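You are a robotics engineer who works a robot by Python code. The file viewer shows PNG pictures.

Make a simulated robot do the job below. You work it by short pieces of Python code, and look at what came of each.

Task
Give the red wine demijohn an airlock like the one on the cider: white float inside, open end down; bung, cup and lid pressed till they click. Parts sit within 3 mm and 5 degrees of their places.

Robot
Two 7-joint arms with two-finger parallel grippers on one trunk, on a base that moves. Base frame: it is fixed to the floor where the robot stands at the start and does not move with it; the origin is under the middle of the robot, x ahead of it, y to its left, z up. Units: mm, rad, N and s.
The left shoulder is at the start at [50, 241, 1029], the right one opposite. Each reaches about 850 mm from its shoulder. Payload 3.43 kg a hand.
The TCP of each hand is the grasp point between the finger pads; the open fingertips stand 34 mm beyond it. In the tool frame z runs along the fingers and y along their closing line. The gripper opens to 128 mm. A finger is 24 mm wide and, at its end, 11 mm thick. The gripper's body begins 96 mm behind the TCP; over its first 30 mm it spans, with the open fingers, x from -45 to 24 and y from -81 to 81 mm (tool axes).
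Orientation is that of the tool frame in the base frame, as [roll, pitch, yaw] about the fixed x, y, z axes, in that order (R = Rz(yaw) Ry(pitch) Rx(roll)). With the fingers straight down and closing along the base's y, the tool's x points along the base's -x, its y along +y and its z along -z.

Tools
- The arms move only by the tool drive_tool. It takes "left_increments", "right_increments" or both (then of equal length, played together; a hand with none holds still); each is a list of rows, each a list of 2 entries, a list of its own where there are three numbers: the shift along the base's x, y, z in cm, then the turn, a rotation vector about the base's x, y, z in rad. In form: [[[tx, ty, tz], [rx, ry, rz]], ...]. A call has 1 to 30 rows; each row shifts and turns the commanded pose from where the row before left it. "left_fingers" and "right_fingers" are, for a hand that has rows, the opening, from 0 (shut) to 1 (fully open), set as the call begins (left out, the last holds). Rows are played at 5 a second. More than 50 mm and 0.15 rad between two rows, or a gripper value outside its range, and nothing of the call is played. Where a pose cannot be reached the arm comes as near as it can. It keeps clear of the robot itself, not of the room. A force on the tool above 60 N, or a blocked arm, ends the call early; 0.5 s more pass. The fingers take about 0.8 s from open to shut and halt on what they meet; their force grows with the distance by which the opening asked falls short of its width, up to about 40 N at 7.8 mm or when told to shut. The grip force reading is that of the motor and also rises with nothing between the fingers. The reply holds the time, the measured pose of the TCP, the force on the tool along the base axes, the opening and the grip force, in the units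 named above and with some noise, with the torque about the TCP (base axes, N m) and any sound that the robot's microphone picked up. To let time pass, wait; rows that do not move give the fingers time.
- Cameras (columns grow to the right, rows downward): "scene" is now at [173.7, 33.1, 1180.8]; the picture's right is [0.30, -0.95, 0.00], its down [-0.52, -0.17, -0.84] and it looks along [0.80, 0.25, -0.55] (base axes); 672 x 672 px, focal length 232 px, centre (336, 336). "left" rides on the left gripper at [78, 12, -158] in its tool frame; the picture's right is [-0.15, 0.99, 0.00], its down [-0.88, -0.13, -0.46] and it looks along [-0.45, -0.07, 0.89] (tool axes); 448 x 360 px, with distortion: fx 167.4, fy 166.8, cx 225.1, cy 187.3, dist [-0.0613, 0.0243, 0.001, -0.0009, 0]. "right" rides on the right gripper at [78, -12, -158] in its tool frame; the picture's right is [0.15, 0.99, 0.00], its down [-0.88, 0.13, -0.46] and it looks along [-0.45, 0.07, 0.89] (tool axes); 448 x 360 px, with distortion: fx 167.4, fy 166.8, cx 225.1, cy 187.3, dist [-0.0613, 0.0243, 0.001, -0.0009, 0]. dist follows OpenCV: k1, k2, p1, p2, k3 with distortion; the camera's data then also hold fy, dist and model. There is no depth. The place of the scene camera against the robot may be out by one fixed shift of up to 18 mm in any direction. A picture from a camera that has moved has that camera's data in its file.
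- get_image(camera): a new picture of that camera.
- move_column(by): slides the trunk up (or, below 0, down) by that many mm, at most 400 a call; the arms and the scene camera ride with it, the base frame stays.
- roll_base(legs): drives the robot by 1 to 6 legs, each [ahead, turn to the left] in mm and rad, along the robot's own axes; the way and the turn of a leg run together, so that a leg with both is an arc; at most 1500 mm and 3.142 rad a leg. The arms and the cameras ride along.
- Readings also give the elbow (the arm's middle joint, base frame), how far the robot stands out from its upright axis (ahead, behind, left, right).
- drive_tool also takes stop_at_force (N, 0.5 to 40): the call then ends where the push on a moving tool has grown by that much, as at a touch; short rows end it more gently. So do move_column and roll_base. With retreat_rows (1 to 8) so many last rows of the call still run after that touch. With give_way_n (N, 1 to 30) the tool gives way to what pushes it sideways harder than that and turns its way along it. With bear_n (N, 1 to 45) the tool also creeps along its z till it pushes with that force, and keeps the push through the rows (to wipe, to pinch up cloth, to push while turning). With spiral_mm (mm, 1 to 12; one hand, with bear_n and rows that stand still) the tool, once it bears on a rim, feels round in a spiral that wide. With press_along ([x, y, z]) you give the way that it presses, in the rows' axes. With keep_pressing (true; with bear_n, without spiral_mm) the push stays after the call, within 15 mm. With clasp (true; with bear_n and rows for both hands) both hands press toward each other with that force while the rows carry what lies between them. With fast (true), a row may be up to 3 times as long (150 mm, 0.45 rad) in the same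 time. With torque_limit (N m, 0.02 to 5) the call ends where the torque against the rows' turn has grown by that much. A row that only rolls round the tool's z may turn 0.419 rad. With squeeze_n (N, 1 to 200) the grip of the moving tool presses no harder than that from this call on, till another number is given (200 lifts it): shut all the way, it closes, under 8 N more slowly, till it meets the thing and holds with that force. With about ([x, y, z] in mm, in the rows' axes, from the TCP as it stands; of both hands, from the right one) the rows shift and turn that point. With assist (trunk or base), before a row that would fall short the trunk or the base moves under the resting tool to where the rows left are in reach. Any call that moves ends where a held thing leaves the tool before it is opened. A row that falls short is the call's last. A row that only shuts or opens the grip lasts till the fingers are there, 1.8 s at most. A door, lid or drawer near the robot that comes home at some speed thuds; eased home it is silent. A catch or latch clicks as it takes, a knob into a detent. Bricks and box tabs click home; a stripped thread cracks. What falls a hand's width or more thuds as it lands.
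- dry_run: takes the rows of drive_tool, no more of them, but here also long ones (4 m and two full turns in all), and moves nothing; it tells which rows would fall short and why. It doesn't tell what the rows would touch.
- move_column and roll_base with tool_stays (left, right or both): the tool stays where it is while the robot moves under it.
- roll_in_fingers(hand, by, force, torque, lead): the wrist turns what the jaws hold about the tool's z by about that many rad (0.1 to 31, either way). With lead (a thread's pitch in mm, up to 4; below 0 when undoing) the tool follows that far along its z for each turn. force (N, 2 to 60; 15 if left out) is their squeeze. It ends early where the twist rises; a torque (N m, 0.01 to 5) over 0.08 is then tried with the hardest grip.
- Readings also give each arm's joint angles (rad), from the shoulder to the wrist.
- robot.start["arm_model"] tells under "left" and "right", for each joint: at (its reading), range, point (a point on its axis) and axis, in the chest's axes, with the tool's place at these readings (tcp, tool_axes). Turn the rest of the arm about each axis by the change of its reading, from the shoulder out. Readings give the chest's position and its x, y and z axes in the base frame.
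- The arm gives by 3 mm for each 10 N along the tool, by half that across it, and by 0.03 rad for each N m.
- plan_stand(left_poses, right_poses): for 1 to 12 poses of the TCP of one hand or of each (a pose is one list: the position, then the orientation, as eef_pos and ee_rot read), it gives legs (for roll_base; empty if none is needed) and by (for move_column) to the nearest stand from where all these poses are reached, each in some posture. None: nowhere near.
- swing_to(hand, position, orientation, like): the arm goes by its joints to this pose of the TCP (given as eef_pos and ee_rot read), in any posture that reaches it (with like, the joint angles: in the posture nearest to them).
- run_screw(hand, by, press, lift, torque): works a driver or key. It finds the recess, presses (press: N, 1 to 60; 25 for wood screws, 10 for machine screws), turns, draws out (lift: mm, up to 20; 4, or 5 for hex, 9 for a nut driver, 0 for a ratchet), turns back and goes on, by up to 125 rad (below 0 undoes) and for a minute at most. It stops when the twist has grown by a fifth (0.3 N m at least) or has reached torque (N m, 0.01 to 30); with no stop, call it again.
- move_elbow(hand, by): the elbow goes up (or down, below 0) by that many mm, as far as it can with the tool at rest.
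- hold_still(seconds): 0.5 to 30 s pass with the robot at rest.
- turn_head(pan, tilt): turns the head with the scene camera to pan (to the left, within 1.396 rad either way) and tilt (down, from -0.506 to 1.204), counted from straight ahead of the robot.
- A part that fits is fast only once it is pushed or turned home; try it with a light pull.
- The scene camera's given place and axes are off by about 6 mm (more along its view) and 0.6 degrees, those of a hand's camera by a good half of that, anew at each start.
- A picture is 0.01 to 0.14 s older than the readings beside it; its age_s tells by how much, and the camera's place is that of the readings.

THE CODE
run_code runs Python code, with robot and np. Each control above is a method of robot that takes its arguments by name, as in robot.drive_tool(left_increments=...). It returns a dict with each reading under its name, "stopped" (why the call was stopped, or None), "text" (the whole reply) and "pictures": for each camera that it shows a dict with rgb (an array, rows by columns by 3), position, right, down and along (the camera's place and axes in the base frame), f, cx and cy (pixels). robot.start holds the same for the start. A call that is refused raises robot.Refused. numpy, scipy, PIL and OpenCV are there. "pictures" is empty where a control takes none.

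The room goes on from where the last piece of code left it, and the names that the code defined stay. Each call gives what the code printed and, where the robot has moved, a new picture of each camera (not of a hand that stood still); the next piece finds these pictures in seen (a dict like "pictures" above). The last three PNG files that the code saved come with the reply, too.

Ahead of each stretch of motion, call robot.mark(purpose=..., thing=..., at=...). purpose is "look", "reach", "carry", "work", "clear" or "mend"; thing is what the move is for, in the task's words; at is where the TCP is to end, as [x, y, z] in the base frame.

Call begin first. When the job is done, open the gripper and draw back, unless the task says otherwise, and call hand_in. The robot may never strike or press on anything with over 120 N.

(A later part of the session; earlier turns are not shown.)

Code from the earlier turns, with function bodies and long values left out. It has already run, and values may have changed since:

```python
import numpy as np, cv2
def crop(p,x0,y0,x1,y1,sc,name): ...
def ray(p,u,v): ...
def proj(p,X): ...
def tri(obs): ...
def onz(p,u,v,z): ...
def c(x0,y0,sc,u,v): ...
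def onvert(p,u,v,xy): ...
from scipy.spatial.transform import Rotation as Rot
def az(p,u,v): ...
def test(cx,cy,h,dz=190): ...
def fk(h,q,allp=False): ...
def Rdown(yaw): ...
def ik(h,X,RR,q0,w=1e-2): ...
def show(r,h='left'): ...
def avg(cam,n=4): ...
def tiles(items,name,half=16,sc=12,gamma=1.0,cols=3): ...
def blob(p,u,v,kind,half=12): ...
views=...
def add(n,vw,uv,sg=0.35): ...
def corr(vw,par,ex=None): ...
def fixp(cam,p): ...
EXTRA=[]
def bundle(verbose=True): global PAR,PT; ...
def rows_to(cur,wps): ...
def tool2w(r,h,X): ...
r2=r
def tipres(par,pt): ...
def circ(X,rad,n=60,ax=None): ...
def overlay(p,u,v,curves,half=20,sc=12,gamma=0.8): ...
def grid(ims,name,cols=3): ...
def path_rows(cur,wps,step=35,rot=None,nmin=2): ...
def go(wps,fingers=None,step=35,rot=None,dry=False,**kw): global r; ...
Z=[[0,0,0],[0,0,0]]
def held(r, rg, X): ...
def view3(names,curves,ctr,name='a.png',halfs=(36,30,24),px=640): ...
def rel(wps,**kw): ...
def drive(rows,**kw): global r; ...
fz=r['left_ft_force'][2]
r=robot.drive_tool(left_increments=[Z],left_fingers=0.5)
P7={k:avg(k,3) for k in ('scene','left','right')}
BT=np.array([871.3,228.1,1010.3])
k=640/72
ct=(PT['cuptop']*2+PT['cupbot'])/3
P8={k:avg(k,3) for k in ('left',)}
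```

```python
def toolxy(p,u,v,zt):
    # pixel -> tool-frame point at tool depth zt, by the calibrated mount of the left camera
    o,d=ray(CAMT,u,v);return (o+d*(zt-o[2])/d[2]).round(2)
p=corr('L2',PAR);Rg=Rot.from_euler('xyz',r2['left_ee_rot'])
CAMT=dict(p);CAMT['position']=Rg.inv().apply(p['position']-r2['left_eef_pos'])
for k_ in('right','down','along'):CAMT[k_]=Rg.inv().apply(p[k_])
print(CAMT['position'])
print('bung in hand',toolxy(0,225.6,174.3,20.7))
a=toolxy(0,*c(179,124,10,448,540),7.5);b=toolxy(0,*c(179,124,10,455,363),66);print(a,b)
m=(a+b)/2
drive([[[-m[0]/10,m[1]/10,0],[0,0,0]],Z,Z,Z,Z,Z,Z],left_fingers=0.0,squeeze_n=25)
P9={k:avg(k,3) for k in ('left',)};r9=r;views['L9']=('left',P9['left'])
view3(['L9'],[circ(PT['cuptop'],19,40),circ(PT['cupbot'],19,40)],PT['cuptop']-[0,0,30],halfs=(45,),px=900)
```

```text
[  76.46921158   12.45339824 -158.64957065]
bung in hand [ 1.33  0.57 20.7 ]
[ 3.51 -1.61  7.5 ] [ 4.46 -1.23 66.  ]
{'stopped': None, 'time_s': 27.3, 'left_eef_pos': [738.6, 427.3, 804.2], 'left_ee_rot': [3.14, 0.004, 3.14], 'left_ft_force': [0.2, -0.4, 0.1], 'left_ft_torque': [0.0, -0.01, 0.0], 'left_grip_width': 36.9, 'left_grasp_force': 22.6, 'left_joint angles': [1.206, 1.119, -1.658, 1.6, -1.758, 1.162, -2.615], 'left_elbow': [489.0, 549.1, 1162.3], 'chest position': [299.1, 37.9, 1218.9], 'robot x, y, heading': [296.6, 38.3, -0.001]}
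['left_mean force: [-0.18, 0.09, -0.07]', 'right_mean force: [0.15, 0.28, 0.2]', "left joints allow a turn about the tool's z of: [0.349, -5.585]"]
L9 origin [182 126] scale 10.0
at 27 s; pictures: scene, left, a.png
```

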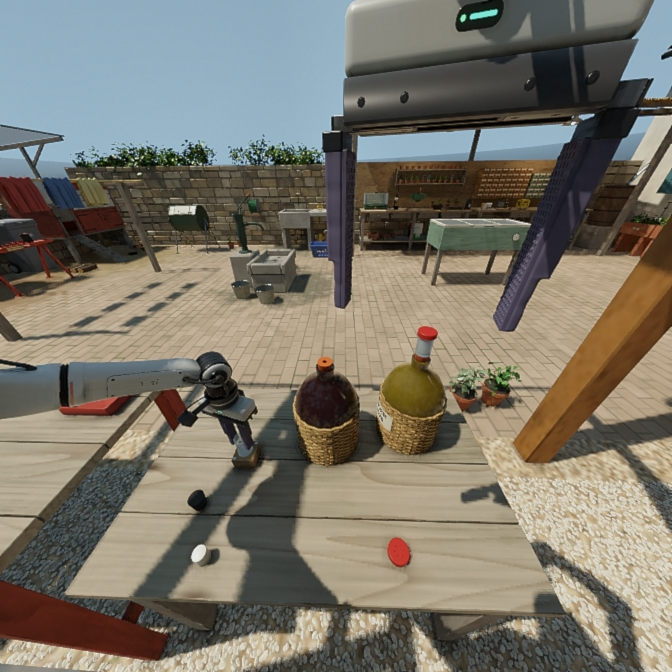

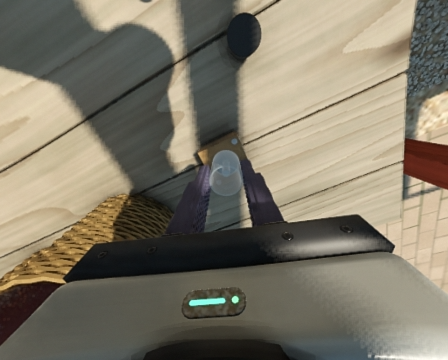

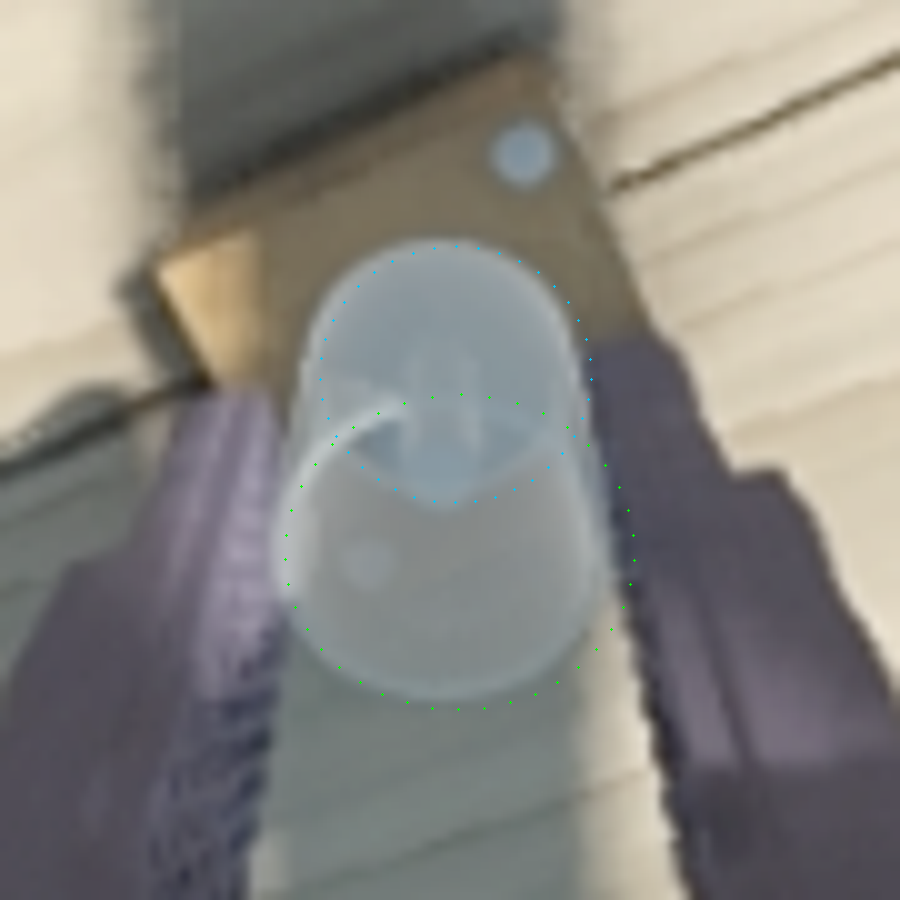

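```python
a=toolxy(0,*c(182,126,10,443,548),7);b=toolxy(0,*c(182,126,10,442,372),66);print(a,b)
x,y,z=r['left_eef_pos']
W=[[x,y,z+30],[x,y,z+65],[755,405,1010],[820,305,1135],[871.6,227.7,1150]]
go(W,dry=True,step=36)
```

```text
[-0.    0.59  7.  ] [-0.12  0.46 66.  ]
15 every row is in reach
at 27 s; pictures: scene
```

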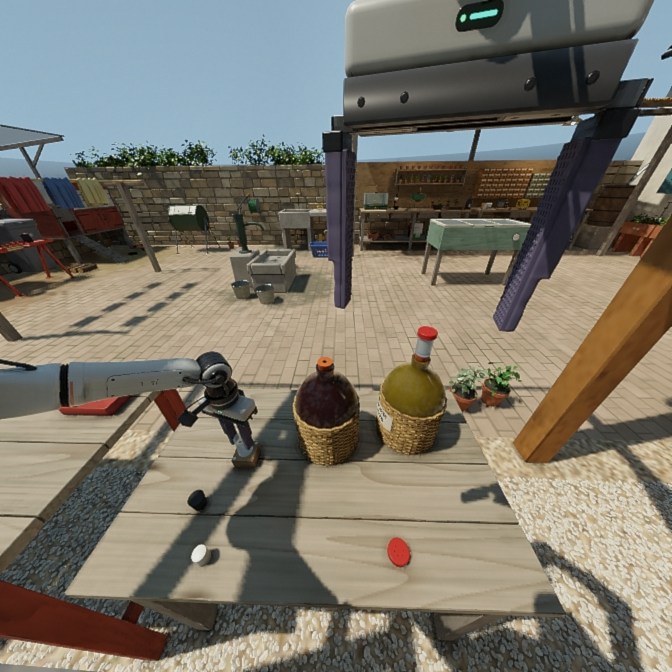

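```python
robot.mark(purpose='carry',thing='cup',at=[871.6,227.7,1110])
go(W,step=34)
def snap(n,cams=('scene','left','right'),m=3):
    for cam in cams: views[cam[0].upper()+str(n)]=(cam,avg(cam,m))
    RS[n]=r
RS={}
snap(10)
p=corr('L10',PAR)
def cam2w(p,Xt):
    Bt=np.stack([CAMT['right'],CAMT['down'],CAMT['along']],1);Bw=np.stack([p['right'],p['down'],p['along']],1)
    return p['position']+(np.array(Xt)-CAMT['position'])@Bt@Bw.T
CT=cam2w(p,[0,.55,7]);CB=cam2w(p,[0,.5,66]);ST=cam2w(p,[0,.5,96]);print(CT,CB,ST)
view3(['L10','S10','R10'],[circ(PT['bt'],18,40),circ(PT['bt'],5,16),circ(CT,19,40),circ(CB,19,40),circ(ST,4.5,16)],PT['bt']+[0,0,60],halfs=(40,40,32))
```

```text
{'stopped': None, 'time_s': 30.9, 'left_eef_pos': [870.2, 229.1, 1151.1], 'left_ee_rot': [-3.141, -0.001, 3.14], 'left_ft_force': [0.1, 0.3, -0.7], 'left_ft_torque': [-0.01, 0.0, -0.02], 'left_grip_width': 36.9, 'left_grasp_force': 22.3, 'left_joint angles': [1.841, 0.412, -1.482, 1.021, -1.456, 1.869, -2.503], 'left_elbow': [627.5, 384.2, 1295.6], 'chest position': [297.3, 37.6, 1215.5], 'robot x, y, heading': [296.6, 38.3, -0.001]}
["left joints allow a turn about the tool's z of: [0.349, -5.585]"]
[ 871.30534963  230.13859694 1144.91709542] [ 871.14685937  229.93949951 1085.91762304] [ 871.06621317  229.86368711 1055.91782723]
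L10 origin [184 120] scale 8.0
S10 origin [284 300] scale 8.0
R10 origin [242 187] scale 10.0
at 31 s; pictures: scene, left, a.png
```

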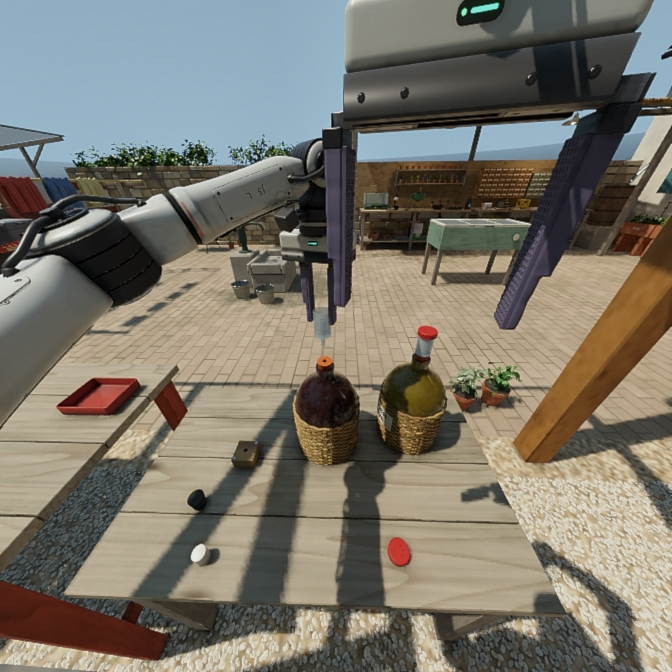

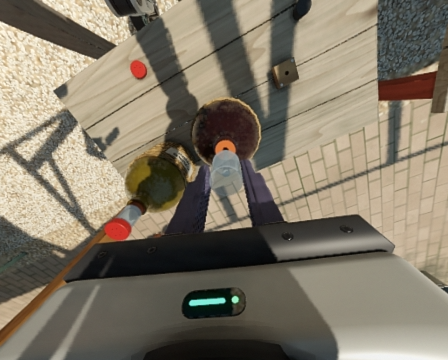

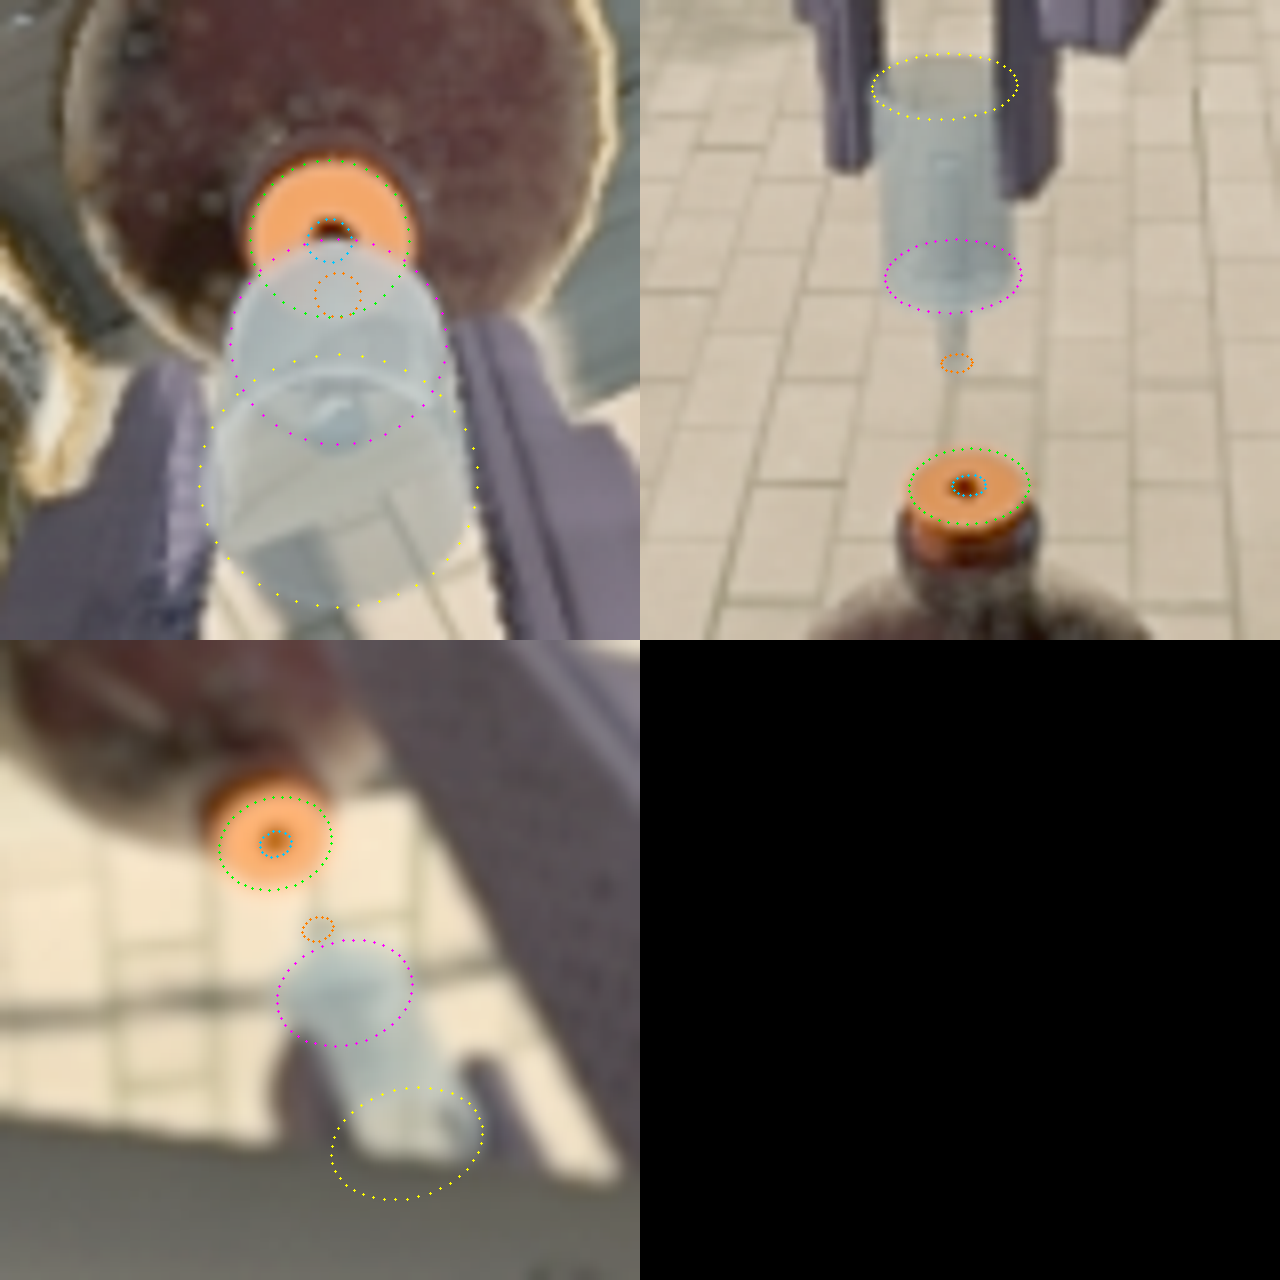

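```python
bt=onz(p,*c(184,120,8,331,238.5),PT['bt'][2]);cb=onz(p,*c(184,120,8,336,343),CB[2]);print(bt,cb,bt-cb)
d=bt-cb
robot.mark(purpose='carry',thing='cup',at=[871.4,227.7,1112])
rel([[d[0],d[1],-22],[d[0],d[1],-39]],step=16)
snap(11)
p=corr('L11',PAR);CT=cam2w(p,[0,.55,7]);CB=cam2w(p,[0,.5,66]);ST=cam2w(p,[0,.5,96]);print(CT,CB,ST)
view3(['L11','S11','R11'],[circ(PT['bt'],18,40),circ(PT['bt'],5,16),circ(CT,19,40),circ(CB,19,40),circ(ST,4.5,16)],PT['bt']+[0,0,15],halfs=(26,16,16))
```

```text
[ 871.2  228.2 1010.8] [ 870.8  229.7 1085.9] [  0.4  -1.5 -75.1]
{'stopped': None, 'time_s': 32.0, 'left_eef_pos': [872.1, 227.2, 1110.7], 'left_ee_rot': [-3.141, -0.001, 3.14], 'left_ft_force': [0.1, -0.3, 0.4], 'left_ft_torque': [0.0, 0.04, -0.02], 'left_grip_width': 36.9, 'left_grasp_force': 22.9, 'left_joint angles': [1.787, 0.445, -1.522, 1.098, -1.459, 1.785, -2.47], 'left_elbow': [632.6, 395.0, 1281.3], 'chest position': [298.5, 38.3, 1218.2], 'robot x, y, heading': [296.6, 38.3, -0.001]}
["left joints allow a turn about the tool's z of: [0.524, -5.411]"]
[ 872.18765138  227.44076908 1104.38360996] [ 872.094307    227.34931779 1045.38373349] [ 872.04678548  227.32824079 1015.38377853]
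L11 origin [200 132] scale 12.307692307692308
S11 origin [308 340] scale 20.0
R11 origin [254 194] scale 20.0
at 32 s; pictures: scene, left, a.png
```

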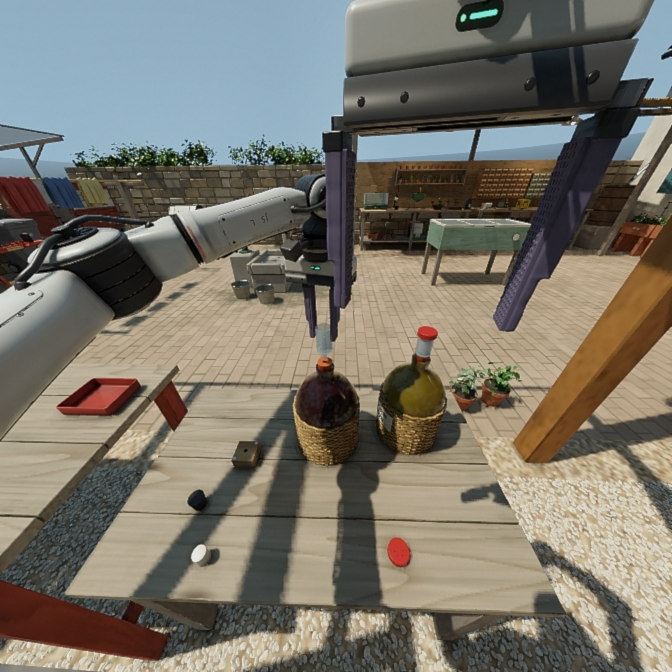

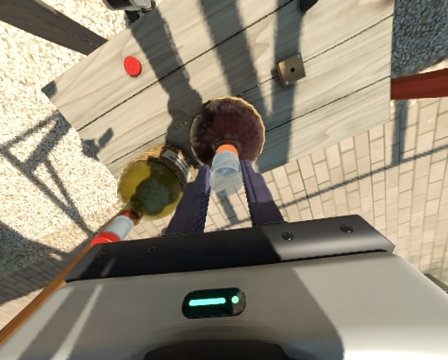

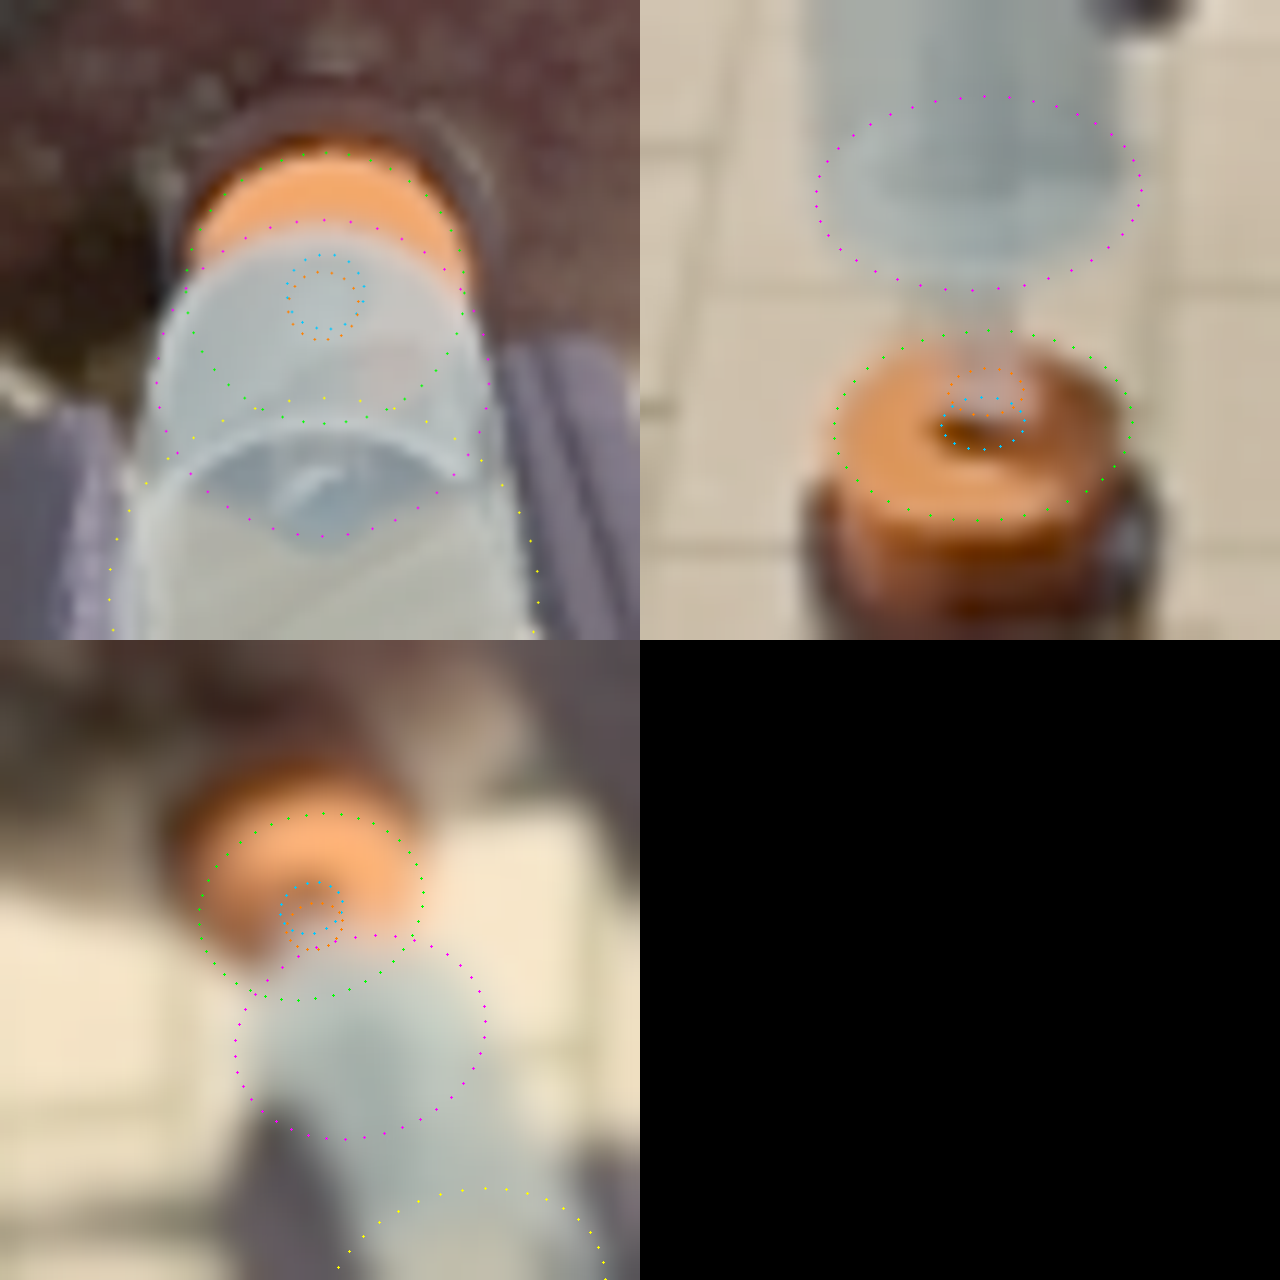

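```python
robot.mark(purpose='work',thing='cup',at=[871.4,227.7,1076])
drive([[[-0.08,0.05,-0.15],[0,0,0]]]+[[[0,0,-0.3],[0,0,0]]]*4,stop_at_force=5)
if r['stopped'] is None and r['left_ft_force'][2]<3:
    drive([[[0,0,-0.4],[0,0,0]]]*4+[[[0,0,-0.3],[0,0,0]]]*5,stop_at_force=22)
snap(12)
p=corr('L12',PAR);CT=cam2w(p,[0,.55,7]);CB=cam2w(p,[0,.5,66]);print(CT,CB)
view3(['L12','S12','R12'],[circ(PT['bt'],18,40),circ(PT['neck'],23,30),circ(CT,19,40),circ(CB,19,40)],PT['bt']+[0,0,25],halfs=(32,24,20))
```

```text
{'stopped': None, 'time_s': 33.7, 'left_eef_pos': [871.4, 228.4, 1099.0], 'left_ee_rot': [-3.141, 0.002, 3.14], 'left_ft_force': [0.5, 0.2, -0.3], 'left_ft_torque': [-0.04, 0.0, -0.02], 'left_grip_width': 36.9, 'left_grasp_force': 22.4, 'left_joint angles': [1.765, 0.461, -1.525, 1.126, -1.468, 1.761, -2.463], 'left_elbow': [627.9, 397.1, 1277.9], 'chest position': [298.5, 38.2, 1218.2], 'robot x, y, heading': [296.6, 38.3, -0.001]}
["left joints allow a turn about the tool's z of: [0.524, -5.411]"]
{'stopped': None, 'time_s': 35.8, 'left_eef_pos': [871.9, 227.8, 1078.0], 'left_ee_rot': [-3.14, 0.005, 3.14], 'left_ft_force': [0.5, 2.2, 15.6], 'left_ft_torque': [0.12, 0.08, -0.05], 'left_grip_width': 36.9, 'left_grasp_force': 22.4, 'left_joint angles': [1.728, 0.471, -1.534, 1.15, -1.489, 1.723, -2.452], 'left_elbow': [627.9, 400.0, 1262.2], 'chest position': [295.9, 37.2, 1218.9], 'robot x, y, heading': [296.6, 38.3, -0.001]}
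["left joints allow a turn about the tool's z of: [0.524, -5.411]", 'heard: snap']
[ 872.71612438  229.30951438 1070.4835518 ] [ 872.99278053  229.21768713 1011.48425071]
L12 origin [192 136] scale 10.0
S12 origin [300 328] scale 13.333333333333334
R12 origin [251 191] scale 16.0
at 36 s; pictures: scene, left, a.png
```

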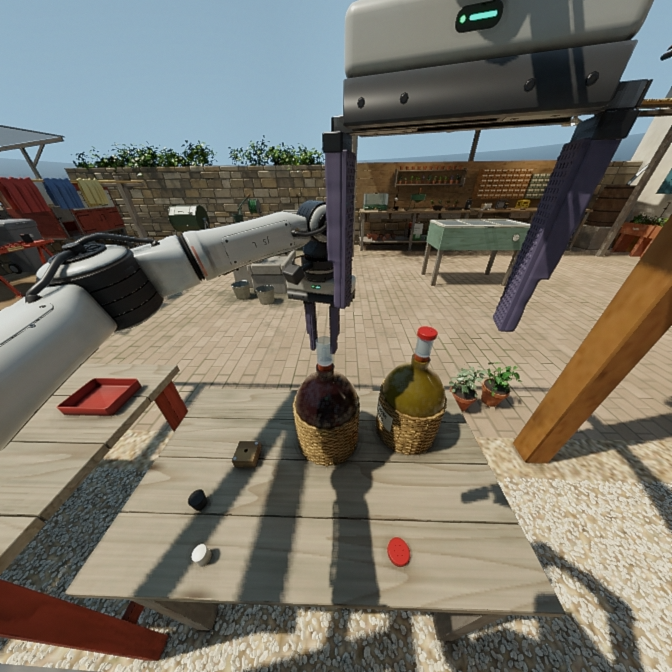

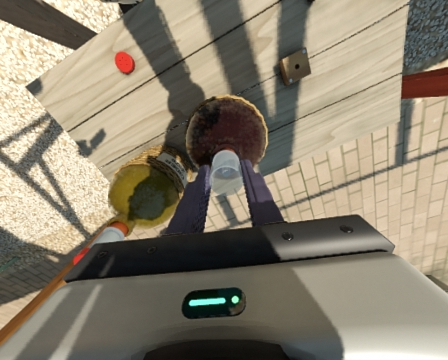

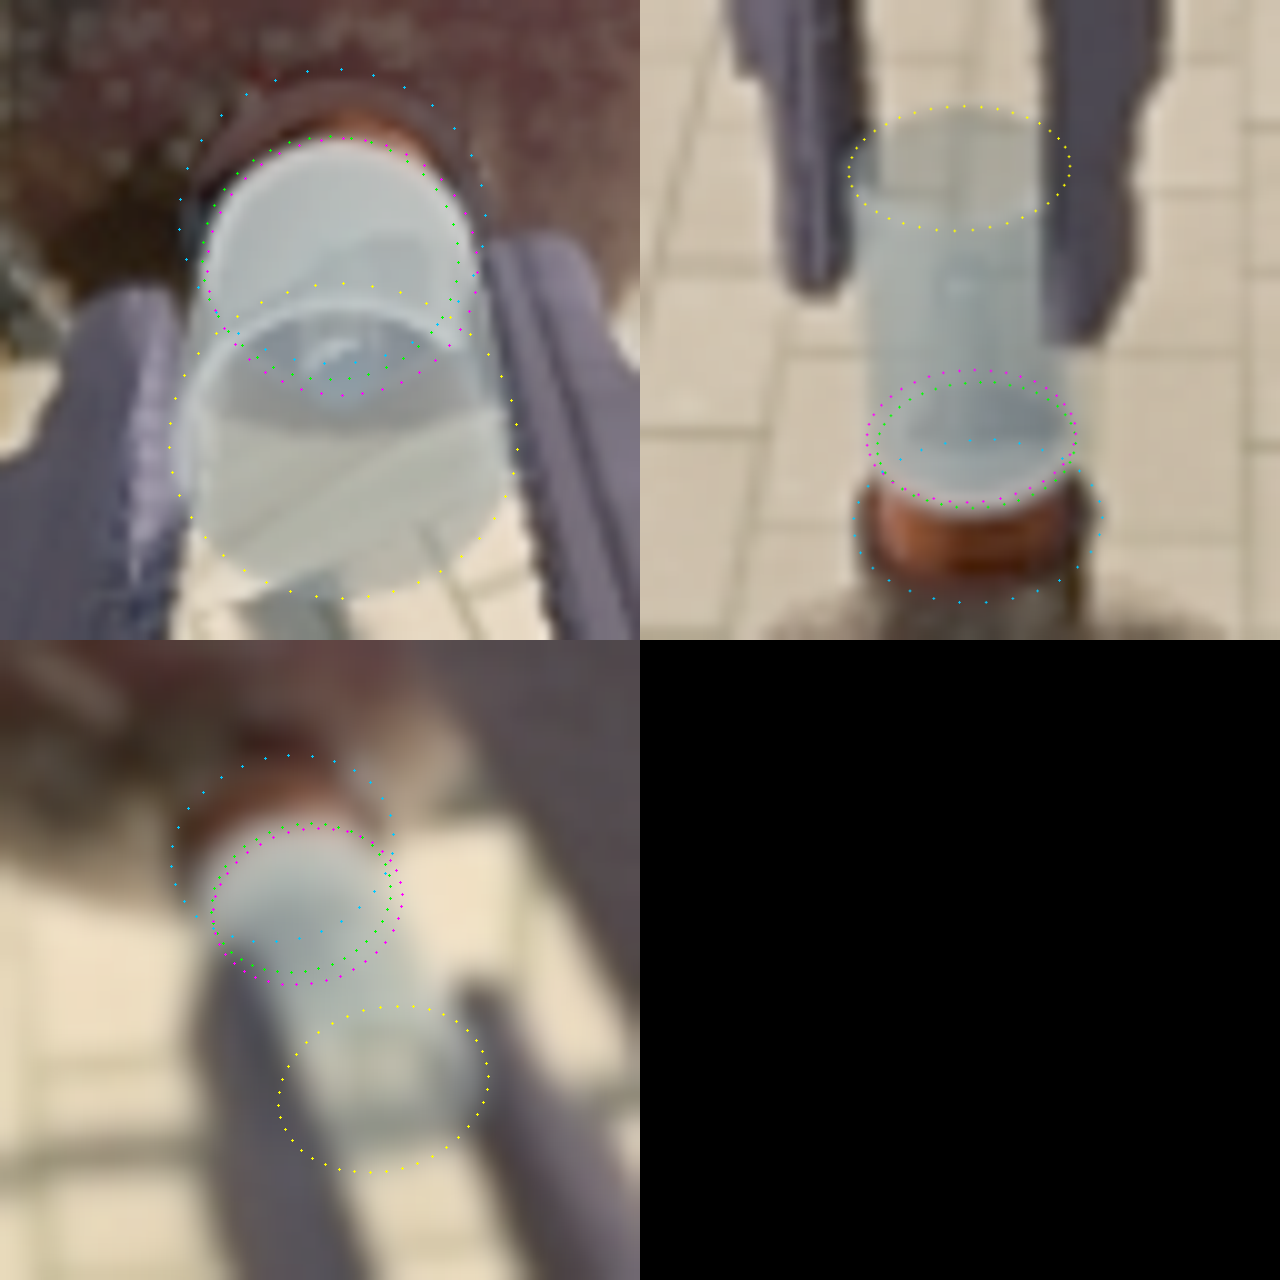

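```python
robot.mark(purpose='work',thing='cup',at=[871.9,227.8,1079])
drive([[[0,0,0.29],[0,0,0]]]*4)
if r['left_ft_force'][2]<-2 and r['left_eef_pos'][2]<1080.5:
    rc_seat=r
    robot.mark(purpose='clear',thing='cup',at=[871,229,1125])
    r=robot.drive_tool(left_increments=[Z],left_fingers=0.48);show(r)
    x,y,z=r['left_eef_pos']
    W=[[x,y,1112],[x-25,y+20,1132],[740,320,1060],[590,375,900],[524.6,384.7,822]]
    go(W,dry=True,step=38)
```

```text
{'stopped': None, 'time_s': 37.1, 'left_eef_pos': [871.3, 228.0, 1079.8], 'left_ee_rot': [3.141, 0.0, 3.14], 'left_ft_force': [0.7, -0.9, 0.2], 'left_ft_torque': [0.02, 0.01, 0.0], 'left_grip_width': 36.9, 'left_grasp_force': 22.2, 'left_joint angles': [1.733, 0.468, -1.532, 1.143, -1.484, 1.733, -2.456], 'left_elbow': [629.5, 400.3, 1265.1], 'chest position': [297.5, 37.9, 1218.1], 'robot x, y, heading': [296.6, 38.3, -0.001]}
["left joints allow a turn about the tool's z of: [0.524, -5.411]", 'heard: pop']
at 37 s; pictures: scene, left
```

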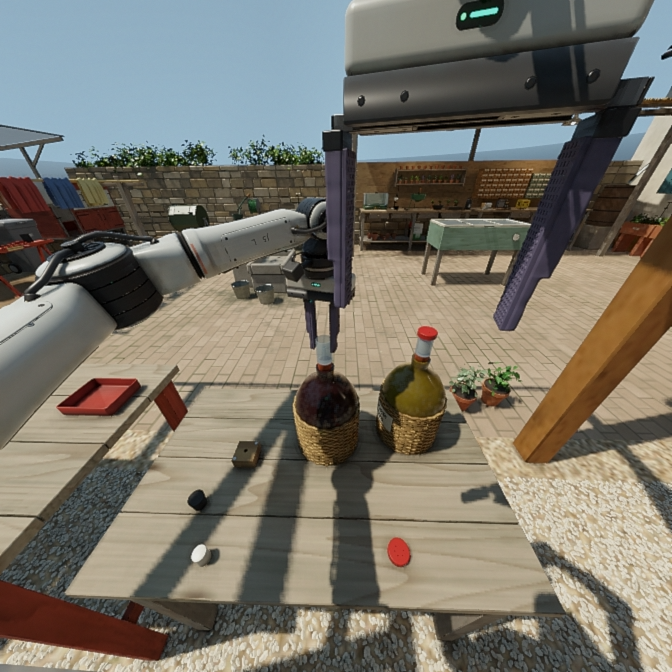

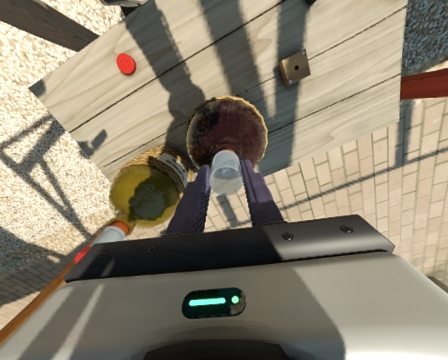

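```python
snap(13)
p=corr('L13',PAR);CT=cam2w(p,[0,.55,7]);CB=cam2w(p,[0,.5,66]);print(CT,CB)
view3(['S12','S13','L12','L13'],[circ(PT['neck'],23,30)],PT['bt']+[0,0,5],halfs=(16,16,24,24))
```

```text
[ 872.41881831  228.11549872 1074.17977301] [ 872.45763926  227.9331196  1015.18004648]
S12 origin [309 343] scale 20.0
S13 origin [309 343] scale 20.0
L12 origin [200 139] scale 13.333333333333334
L13 origin [201 138] scale 13.333333333333334
at 37 s; pictures: a.png
```

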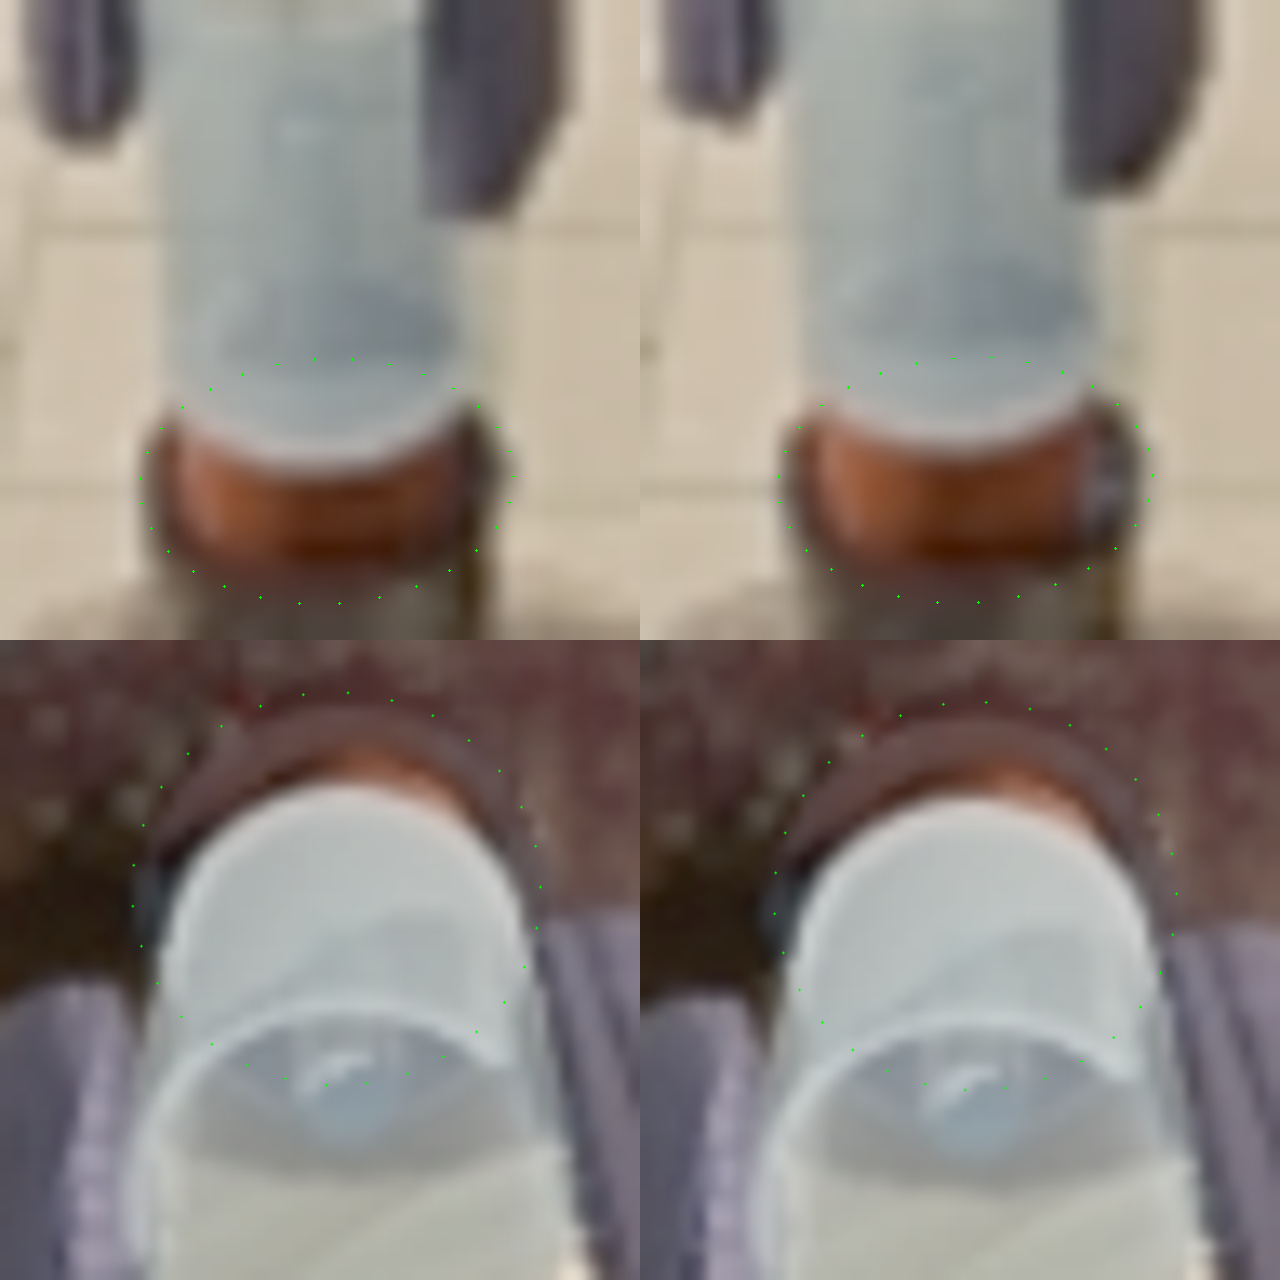

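```python
robot.mark(purpose='mend',thing='cup',at=[871.7,227.8,1077])
drive([[[0,0,-0.25],[0,0,0]]]*6,stop_at_force=26)
snap(14)
p=corr('L14',PAR);CT=cam2w(p,[0,.55,7]);CB=cam2w(p,[0,.5,66]);print(CT,CB)
view3(['S12','S14','L12','L14'],[circ(PT['neck'],23,30)],PT['bt']+[0,0,5],halfs=(16,16,24,24))
```

```text
{'stopped': None, 'time_s': 38.5, 'left_eef_pos': [869.8, 227.6, 1077.5], 'left_ee_rot': [3.141, 0.006, 3.141], 'left_ft_force': [0.0, 3.5, 21.3], 'left_ft_torque': [0.15, 0.08, -0.02], 'left_grip_width': 36.9, 'left_grasp_force': 22.5, 'left_joint angles': [1.724, 0.473, -1.532, 1.155, -1.492, 1.721, -2.449], 'left_elbow': [629.9, 403.0, 1263.9], 'chest position': [294.8, 37.4, 1219.0], 'robot x, y, heading': [296.6, 38.3, -0.001]}
["left joints allow a turn about the tool's z of: [0.524, -5.411]"]
[ 871.7959761   228.5074353  1069.85794163] [ 872.13258334  228.45337474 1010.85890542]
S12 origin [309 343] scale 20.0
S14 origin [309 343] scale 20.0
L12 origin [200 139] scale 13.333333333333334
L14 origin [201 140] scale 13.333333333333334
at 39 s; pictures: scene, left, a.png
```

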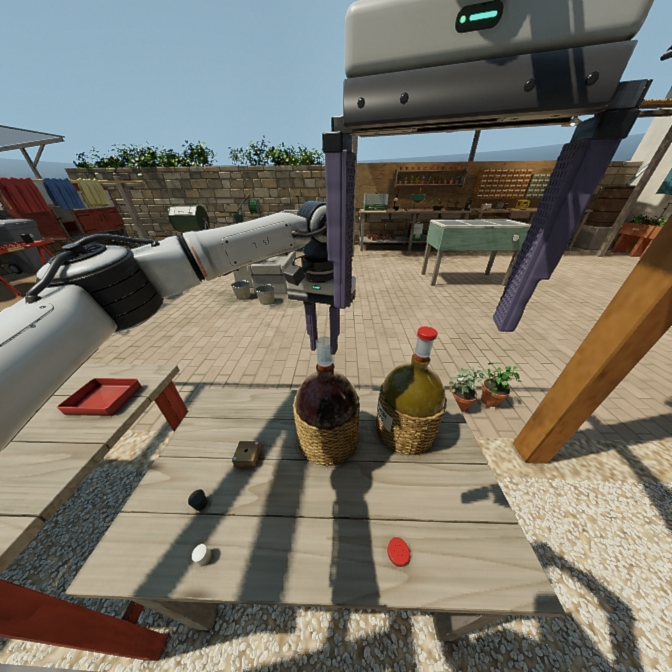

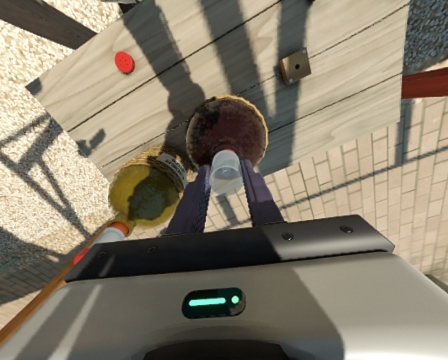

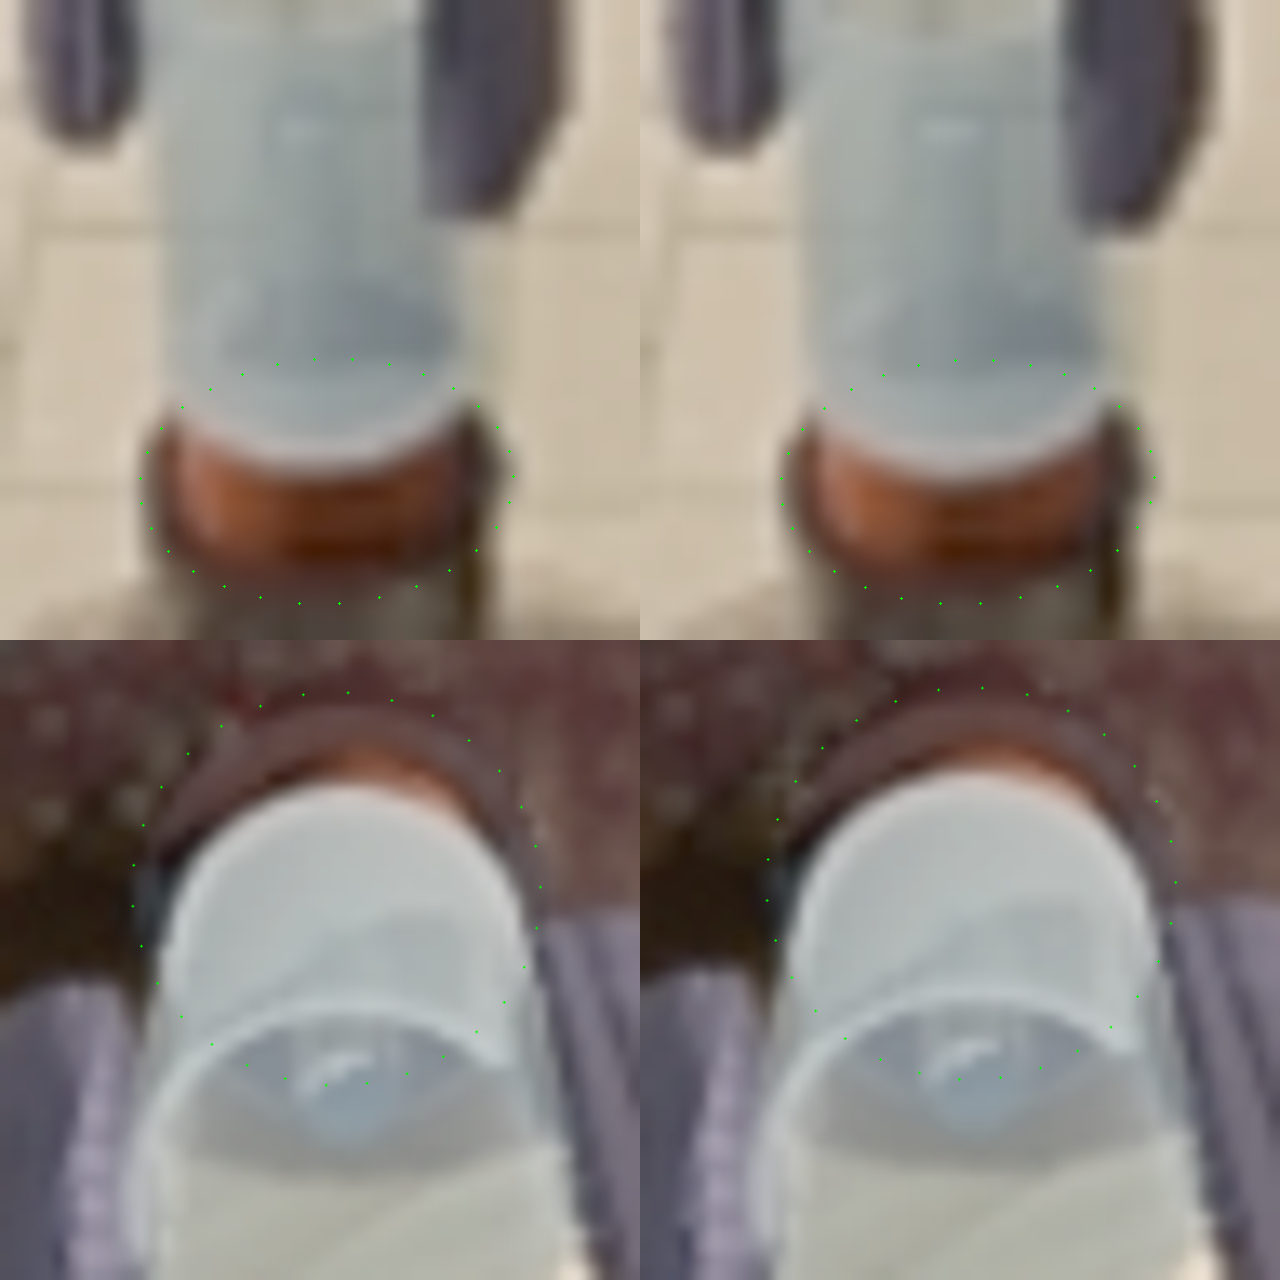

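```python
print(r['text'])
robot.mark(purpose='mend',thing='cup',at=[871.7,227.8,1078])
drive([[[0,0,0.4],[0,0,0]]]*2+[[[0,0,0.25],[0,0,0]],[[0,0,0.12],[0,0,0]],[[0,0,0.08],[0,0,0]],Z,Z,Z])
snap(15)
p=corr('L15',PAR);CT=cam2w(p,[0,.55,7]);CB=cam2w(p,[0,.5,66]);print(CT,CB)
```

```text
time_s: 38.5
left_eef_pos: [869.8, 227.6, 1077.5]
left_ee_rot: [3.141, 0.006, 3.141]
left_ft_force: [0.0, 3.5, 21.3]
left_ft_torque: [0.15, 0.08, -0.02]
left_grip_width: 36.9
left_grasp_force: 22.5
left_joint angles: [1.724, 0.473, -1.532, 1.155, -1.492, 1.721, -2.449]
left_elbow: [629.9, 403.0, 1263.9]
right_eef_pos: [667.1, 51.6, 1300.2]
right_ee_rot: [3.141, 0.001, 3.138]
right_ft_force: [-0.2, 0.0, 0.6]
right_ft_torque: [-0.01, 0.0, 0.01]
right_grip_width: 127.6
right_grasp_force: 0.1
right_joint angles: [2.173, 0.07, -1.304, 1.243, -1.049, 2.007, -1.766]
right_elbow: [600.6, -205.4, 1400.2]
left joints allow a turn about the tool's z of: [0.524, -5.411]
trunk travel left (down, up): [-389.0, 12.0]
robot x, y, heading: [296.6, 38.3, -0.001]
stands out: [619.0, 280.0, 427.0, 310.0]
chest position: [294.8, 37.4, 1219.0]
chest axes: [[1.0, -0.0027, 0.002], [0.0027, 1.0, 0.0004], [-0.002, -0.0004, 1.0]]
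head pan, tilt: [0.309, 0.581]
{'stopped': None, 'time_s': 40.3, 'left_eef_pos': [870.9, 227.7, 1078.5], 'left_ee_rot': [-3.14, 0.002, 3.14], 'left_ft_force': [1.4, 0.4, 1.9], 'left_ft_torque': [0.02, -0.07, -0.01], 'left_grip_width': 36.9, 'left_grasp_force': 23.2, 'left_joint angles': [1.73, 0.469, -1.531, 1.15, -1.487, 1.73, -2.45], 'left_elbow': [633.0, 402.5, 1262.7], 'chest position': [297.7, 38.5, 1218.3], 'robot x, y, heading': [296.6, 38.3, -0.001]}
['left_mean force: [0.71, 0.13, 0.15]', 'right_mean force: [-0.34, -0.07, 0.0]', "left joints allow a turn about the tool's z of: [0.524, -5.411]"]
[ 873.020874    227.55553684 1070.80509783] [ 873.0913471   227.46026431 1011.80519565]
at 40 s; pictures: scene
```

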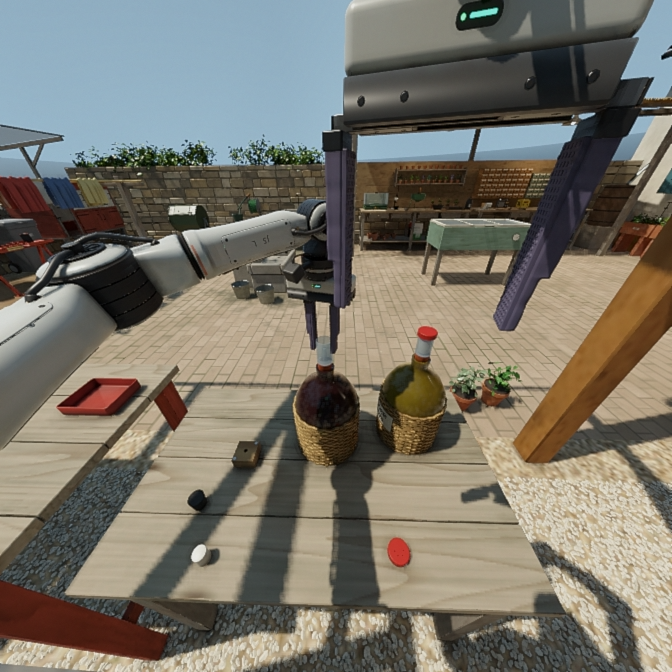

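```python
drive([[[0,0,0.13],[0,0,0]],Z,Z,Z,Z])
snap(16)
p=corr('L16',PAR);CT=cam2w(p,[0,.55,7]);CB=cam2w(p,[0,.5,66]);print(CT,CB)
view3(['S14','S15','S16','S13'],[circ(PT['neck'],23,30)],PT['bt']+[0,0,5],halfs=(16,16,16,16))
```

```text
{'stopped': None, 'time_s': 41.3, 'left_eef_pos': [871.1, 227.8, 1078.5], 'left_ee_rot': [-3.14, 0.001, 3.14], 'left_ft_force': [0.0, 0.2, 0.1], 'left_ft_torque': [0.01, 0.0, -0.05], 'left_grip_width': 36.9, 'left_grasp_force': 23.3, 'left_joint angles': [1.73, 0.469, -1.531, 1.148, -1.487, 1.73, -2.452], 'left_elbow': [633.0, 402.5, 1262.7], 'chest position': [297.7, 38.5, 1218.3], 'robot x, y, heading': [296.6, 38.3, -0.001]}
['left_mean force: [0.03, 0.3, -0.02]', 'right_mean force: [0.06, 0.15, -0.05]', "left joints allow a turn about the tool's z of: [0.524, -5.411]"]
[ 873.21592896  227.71867289 1070.9087397 ] [ 873.21165101  227.60056957 1011.90883688]
S14 origin [309 343] scale 20.0
S15 origin [309 343] scale 20.0
S16 origin [309 343] scale 20.0
S13 origin [309 343] scale 20.0
at 41 s; pictures: scene, a.png
```

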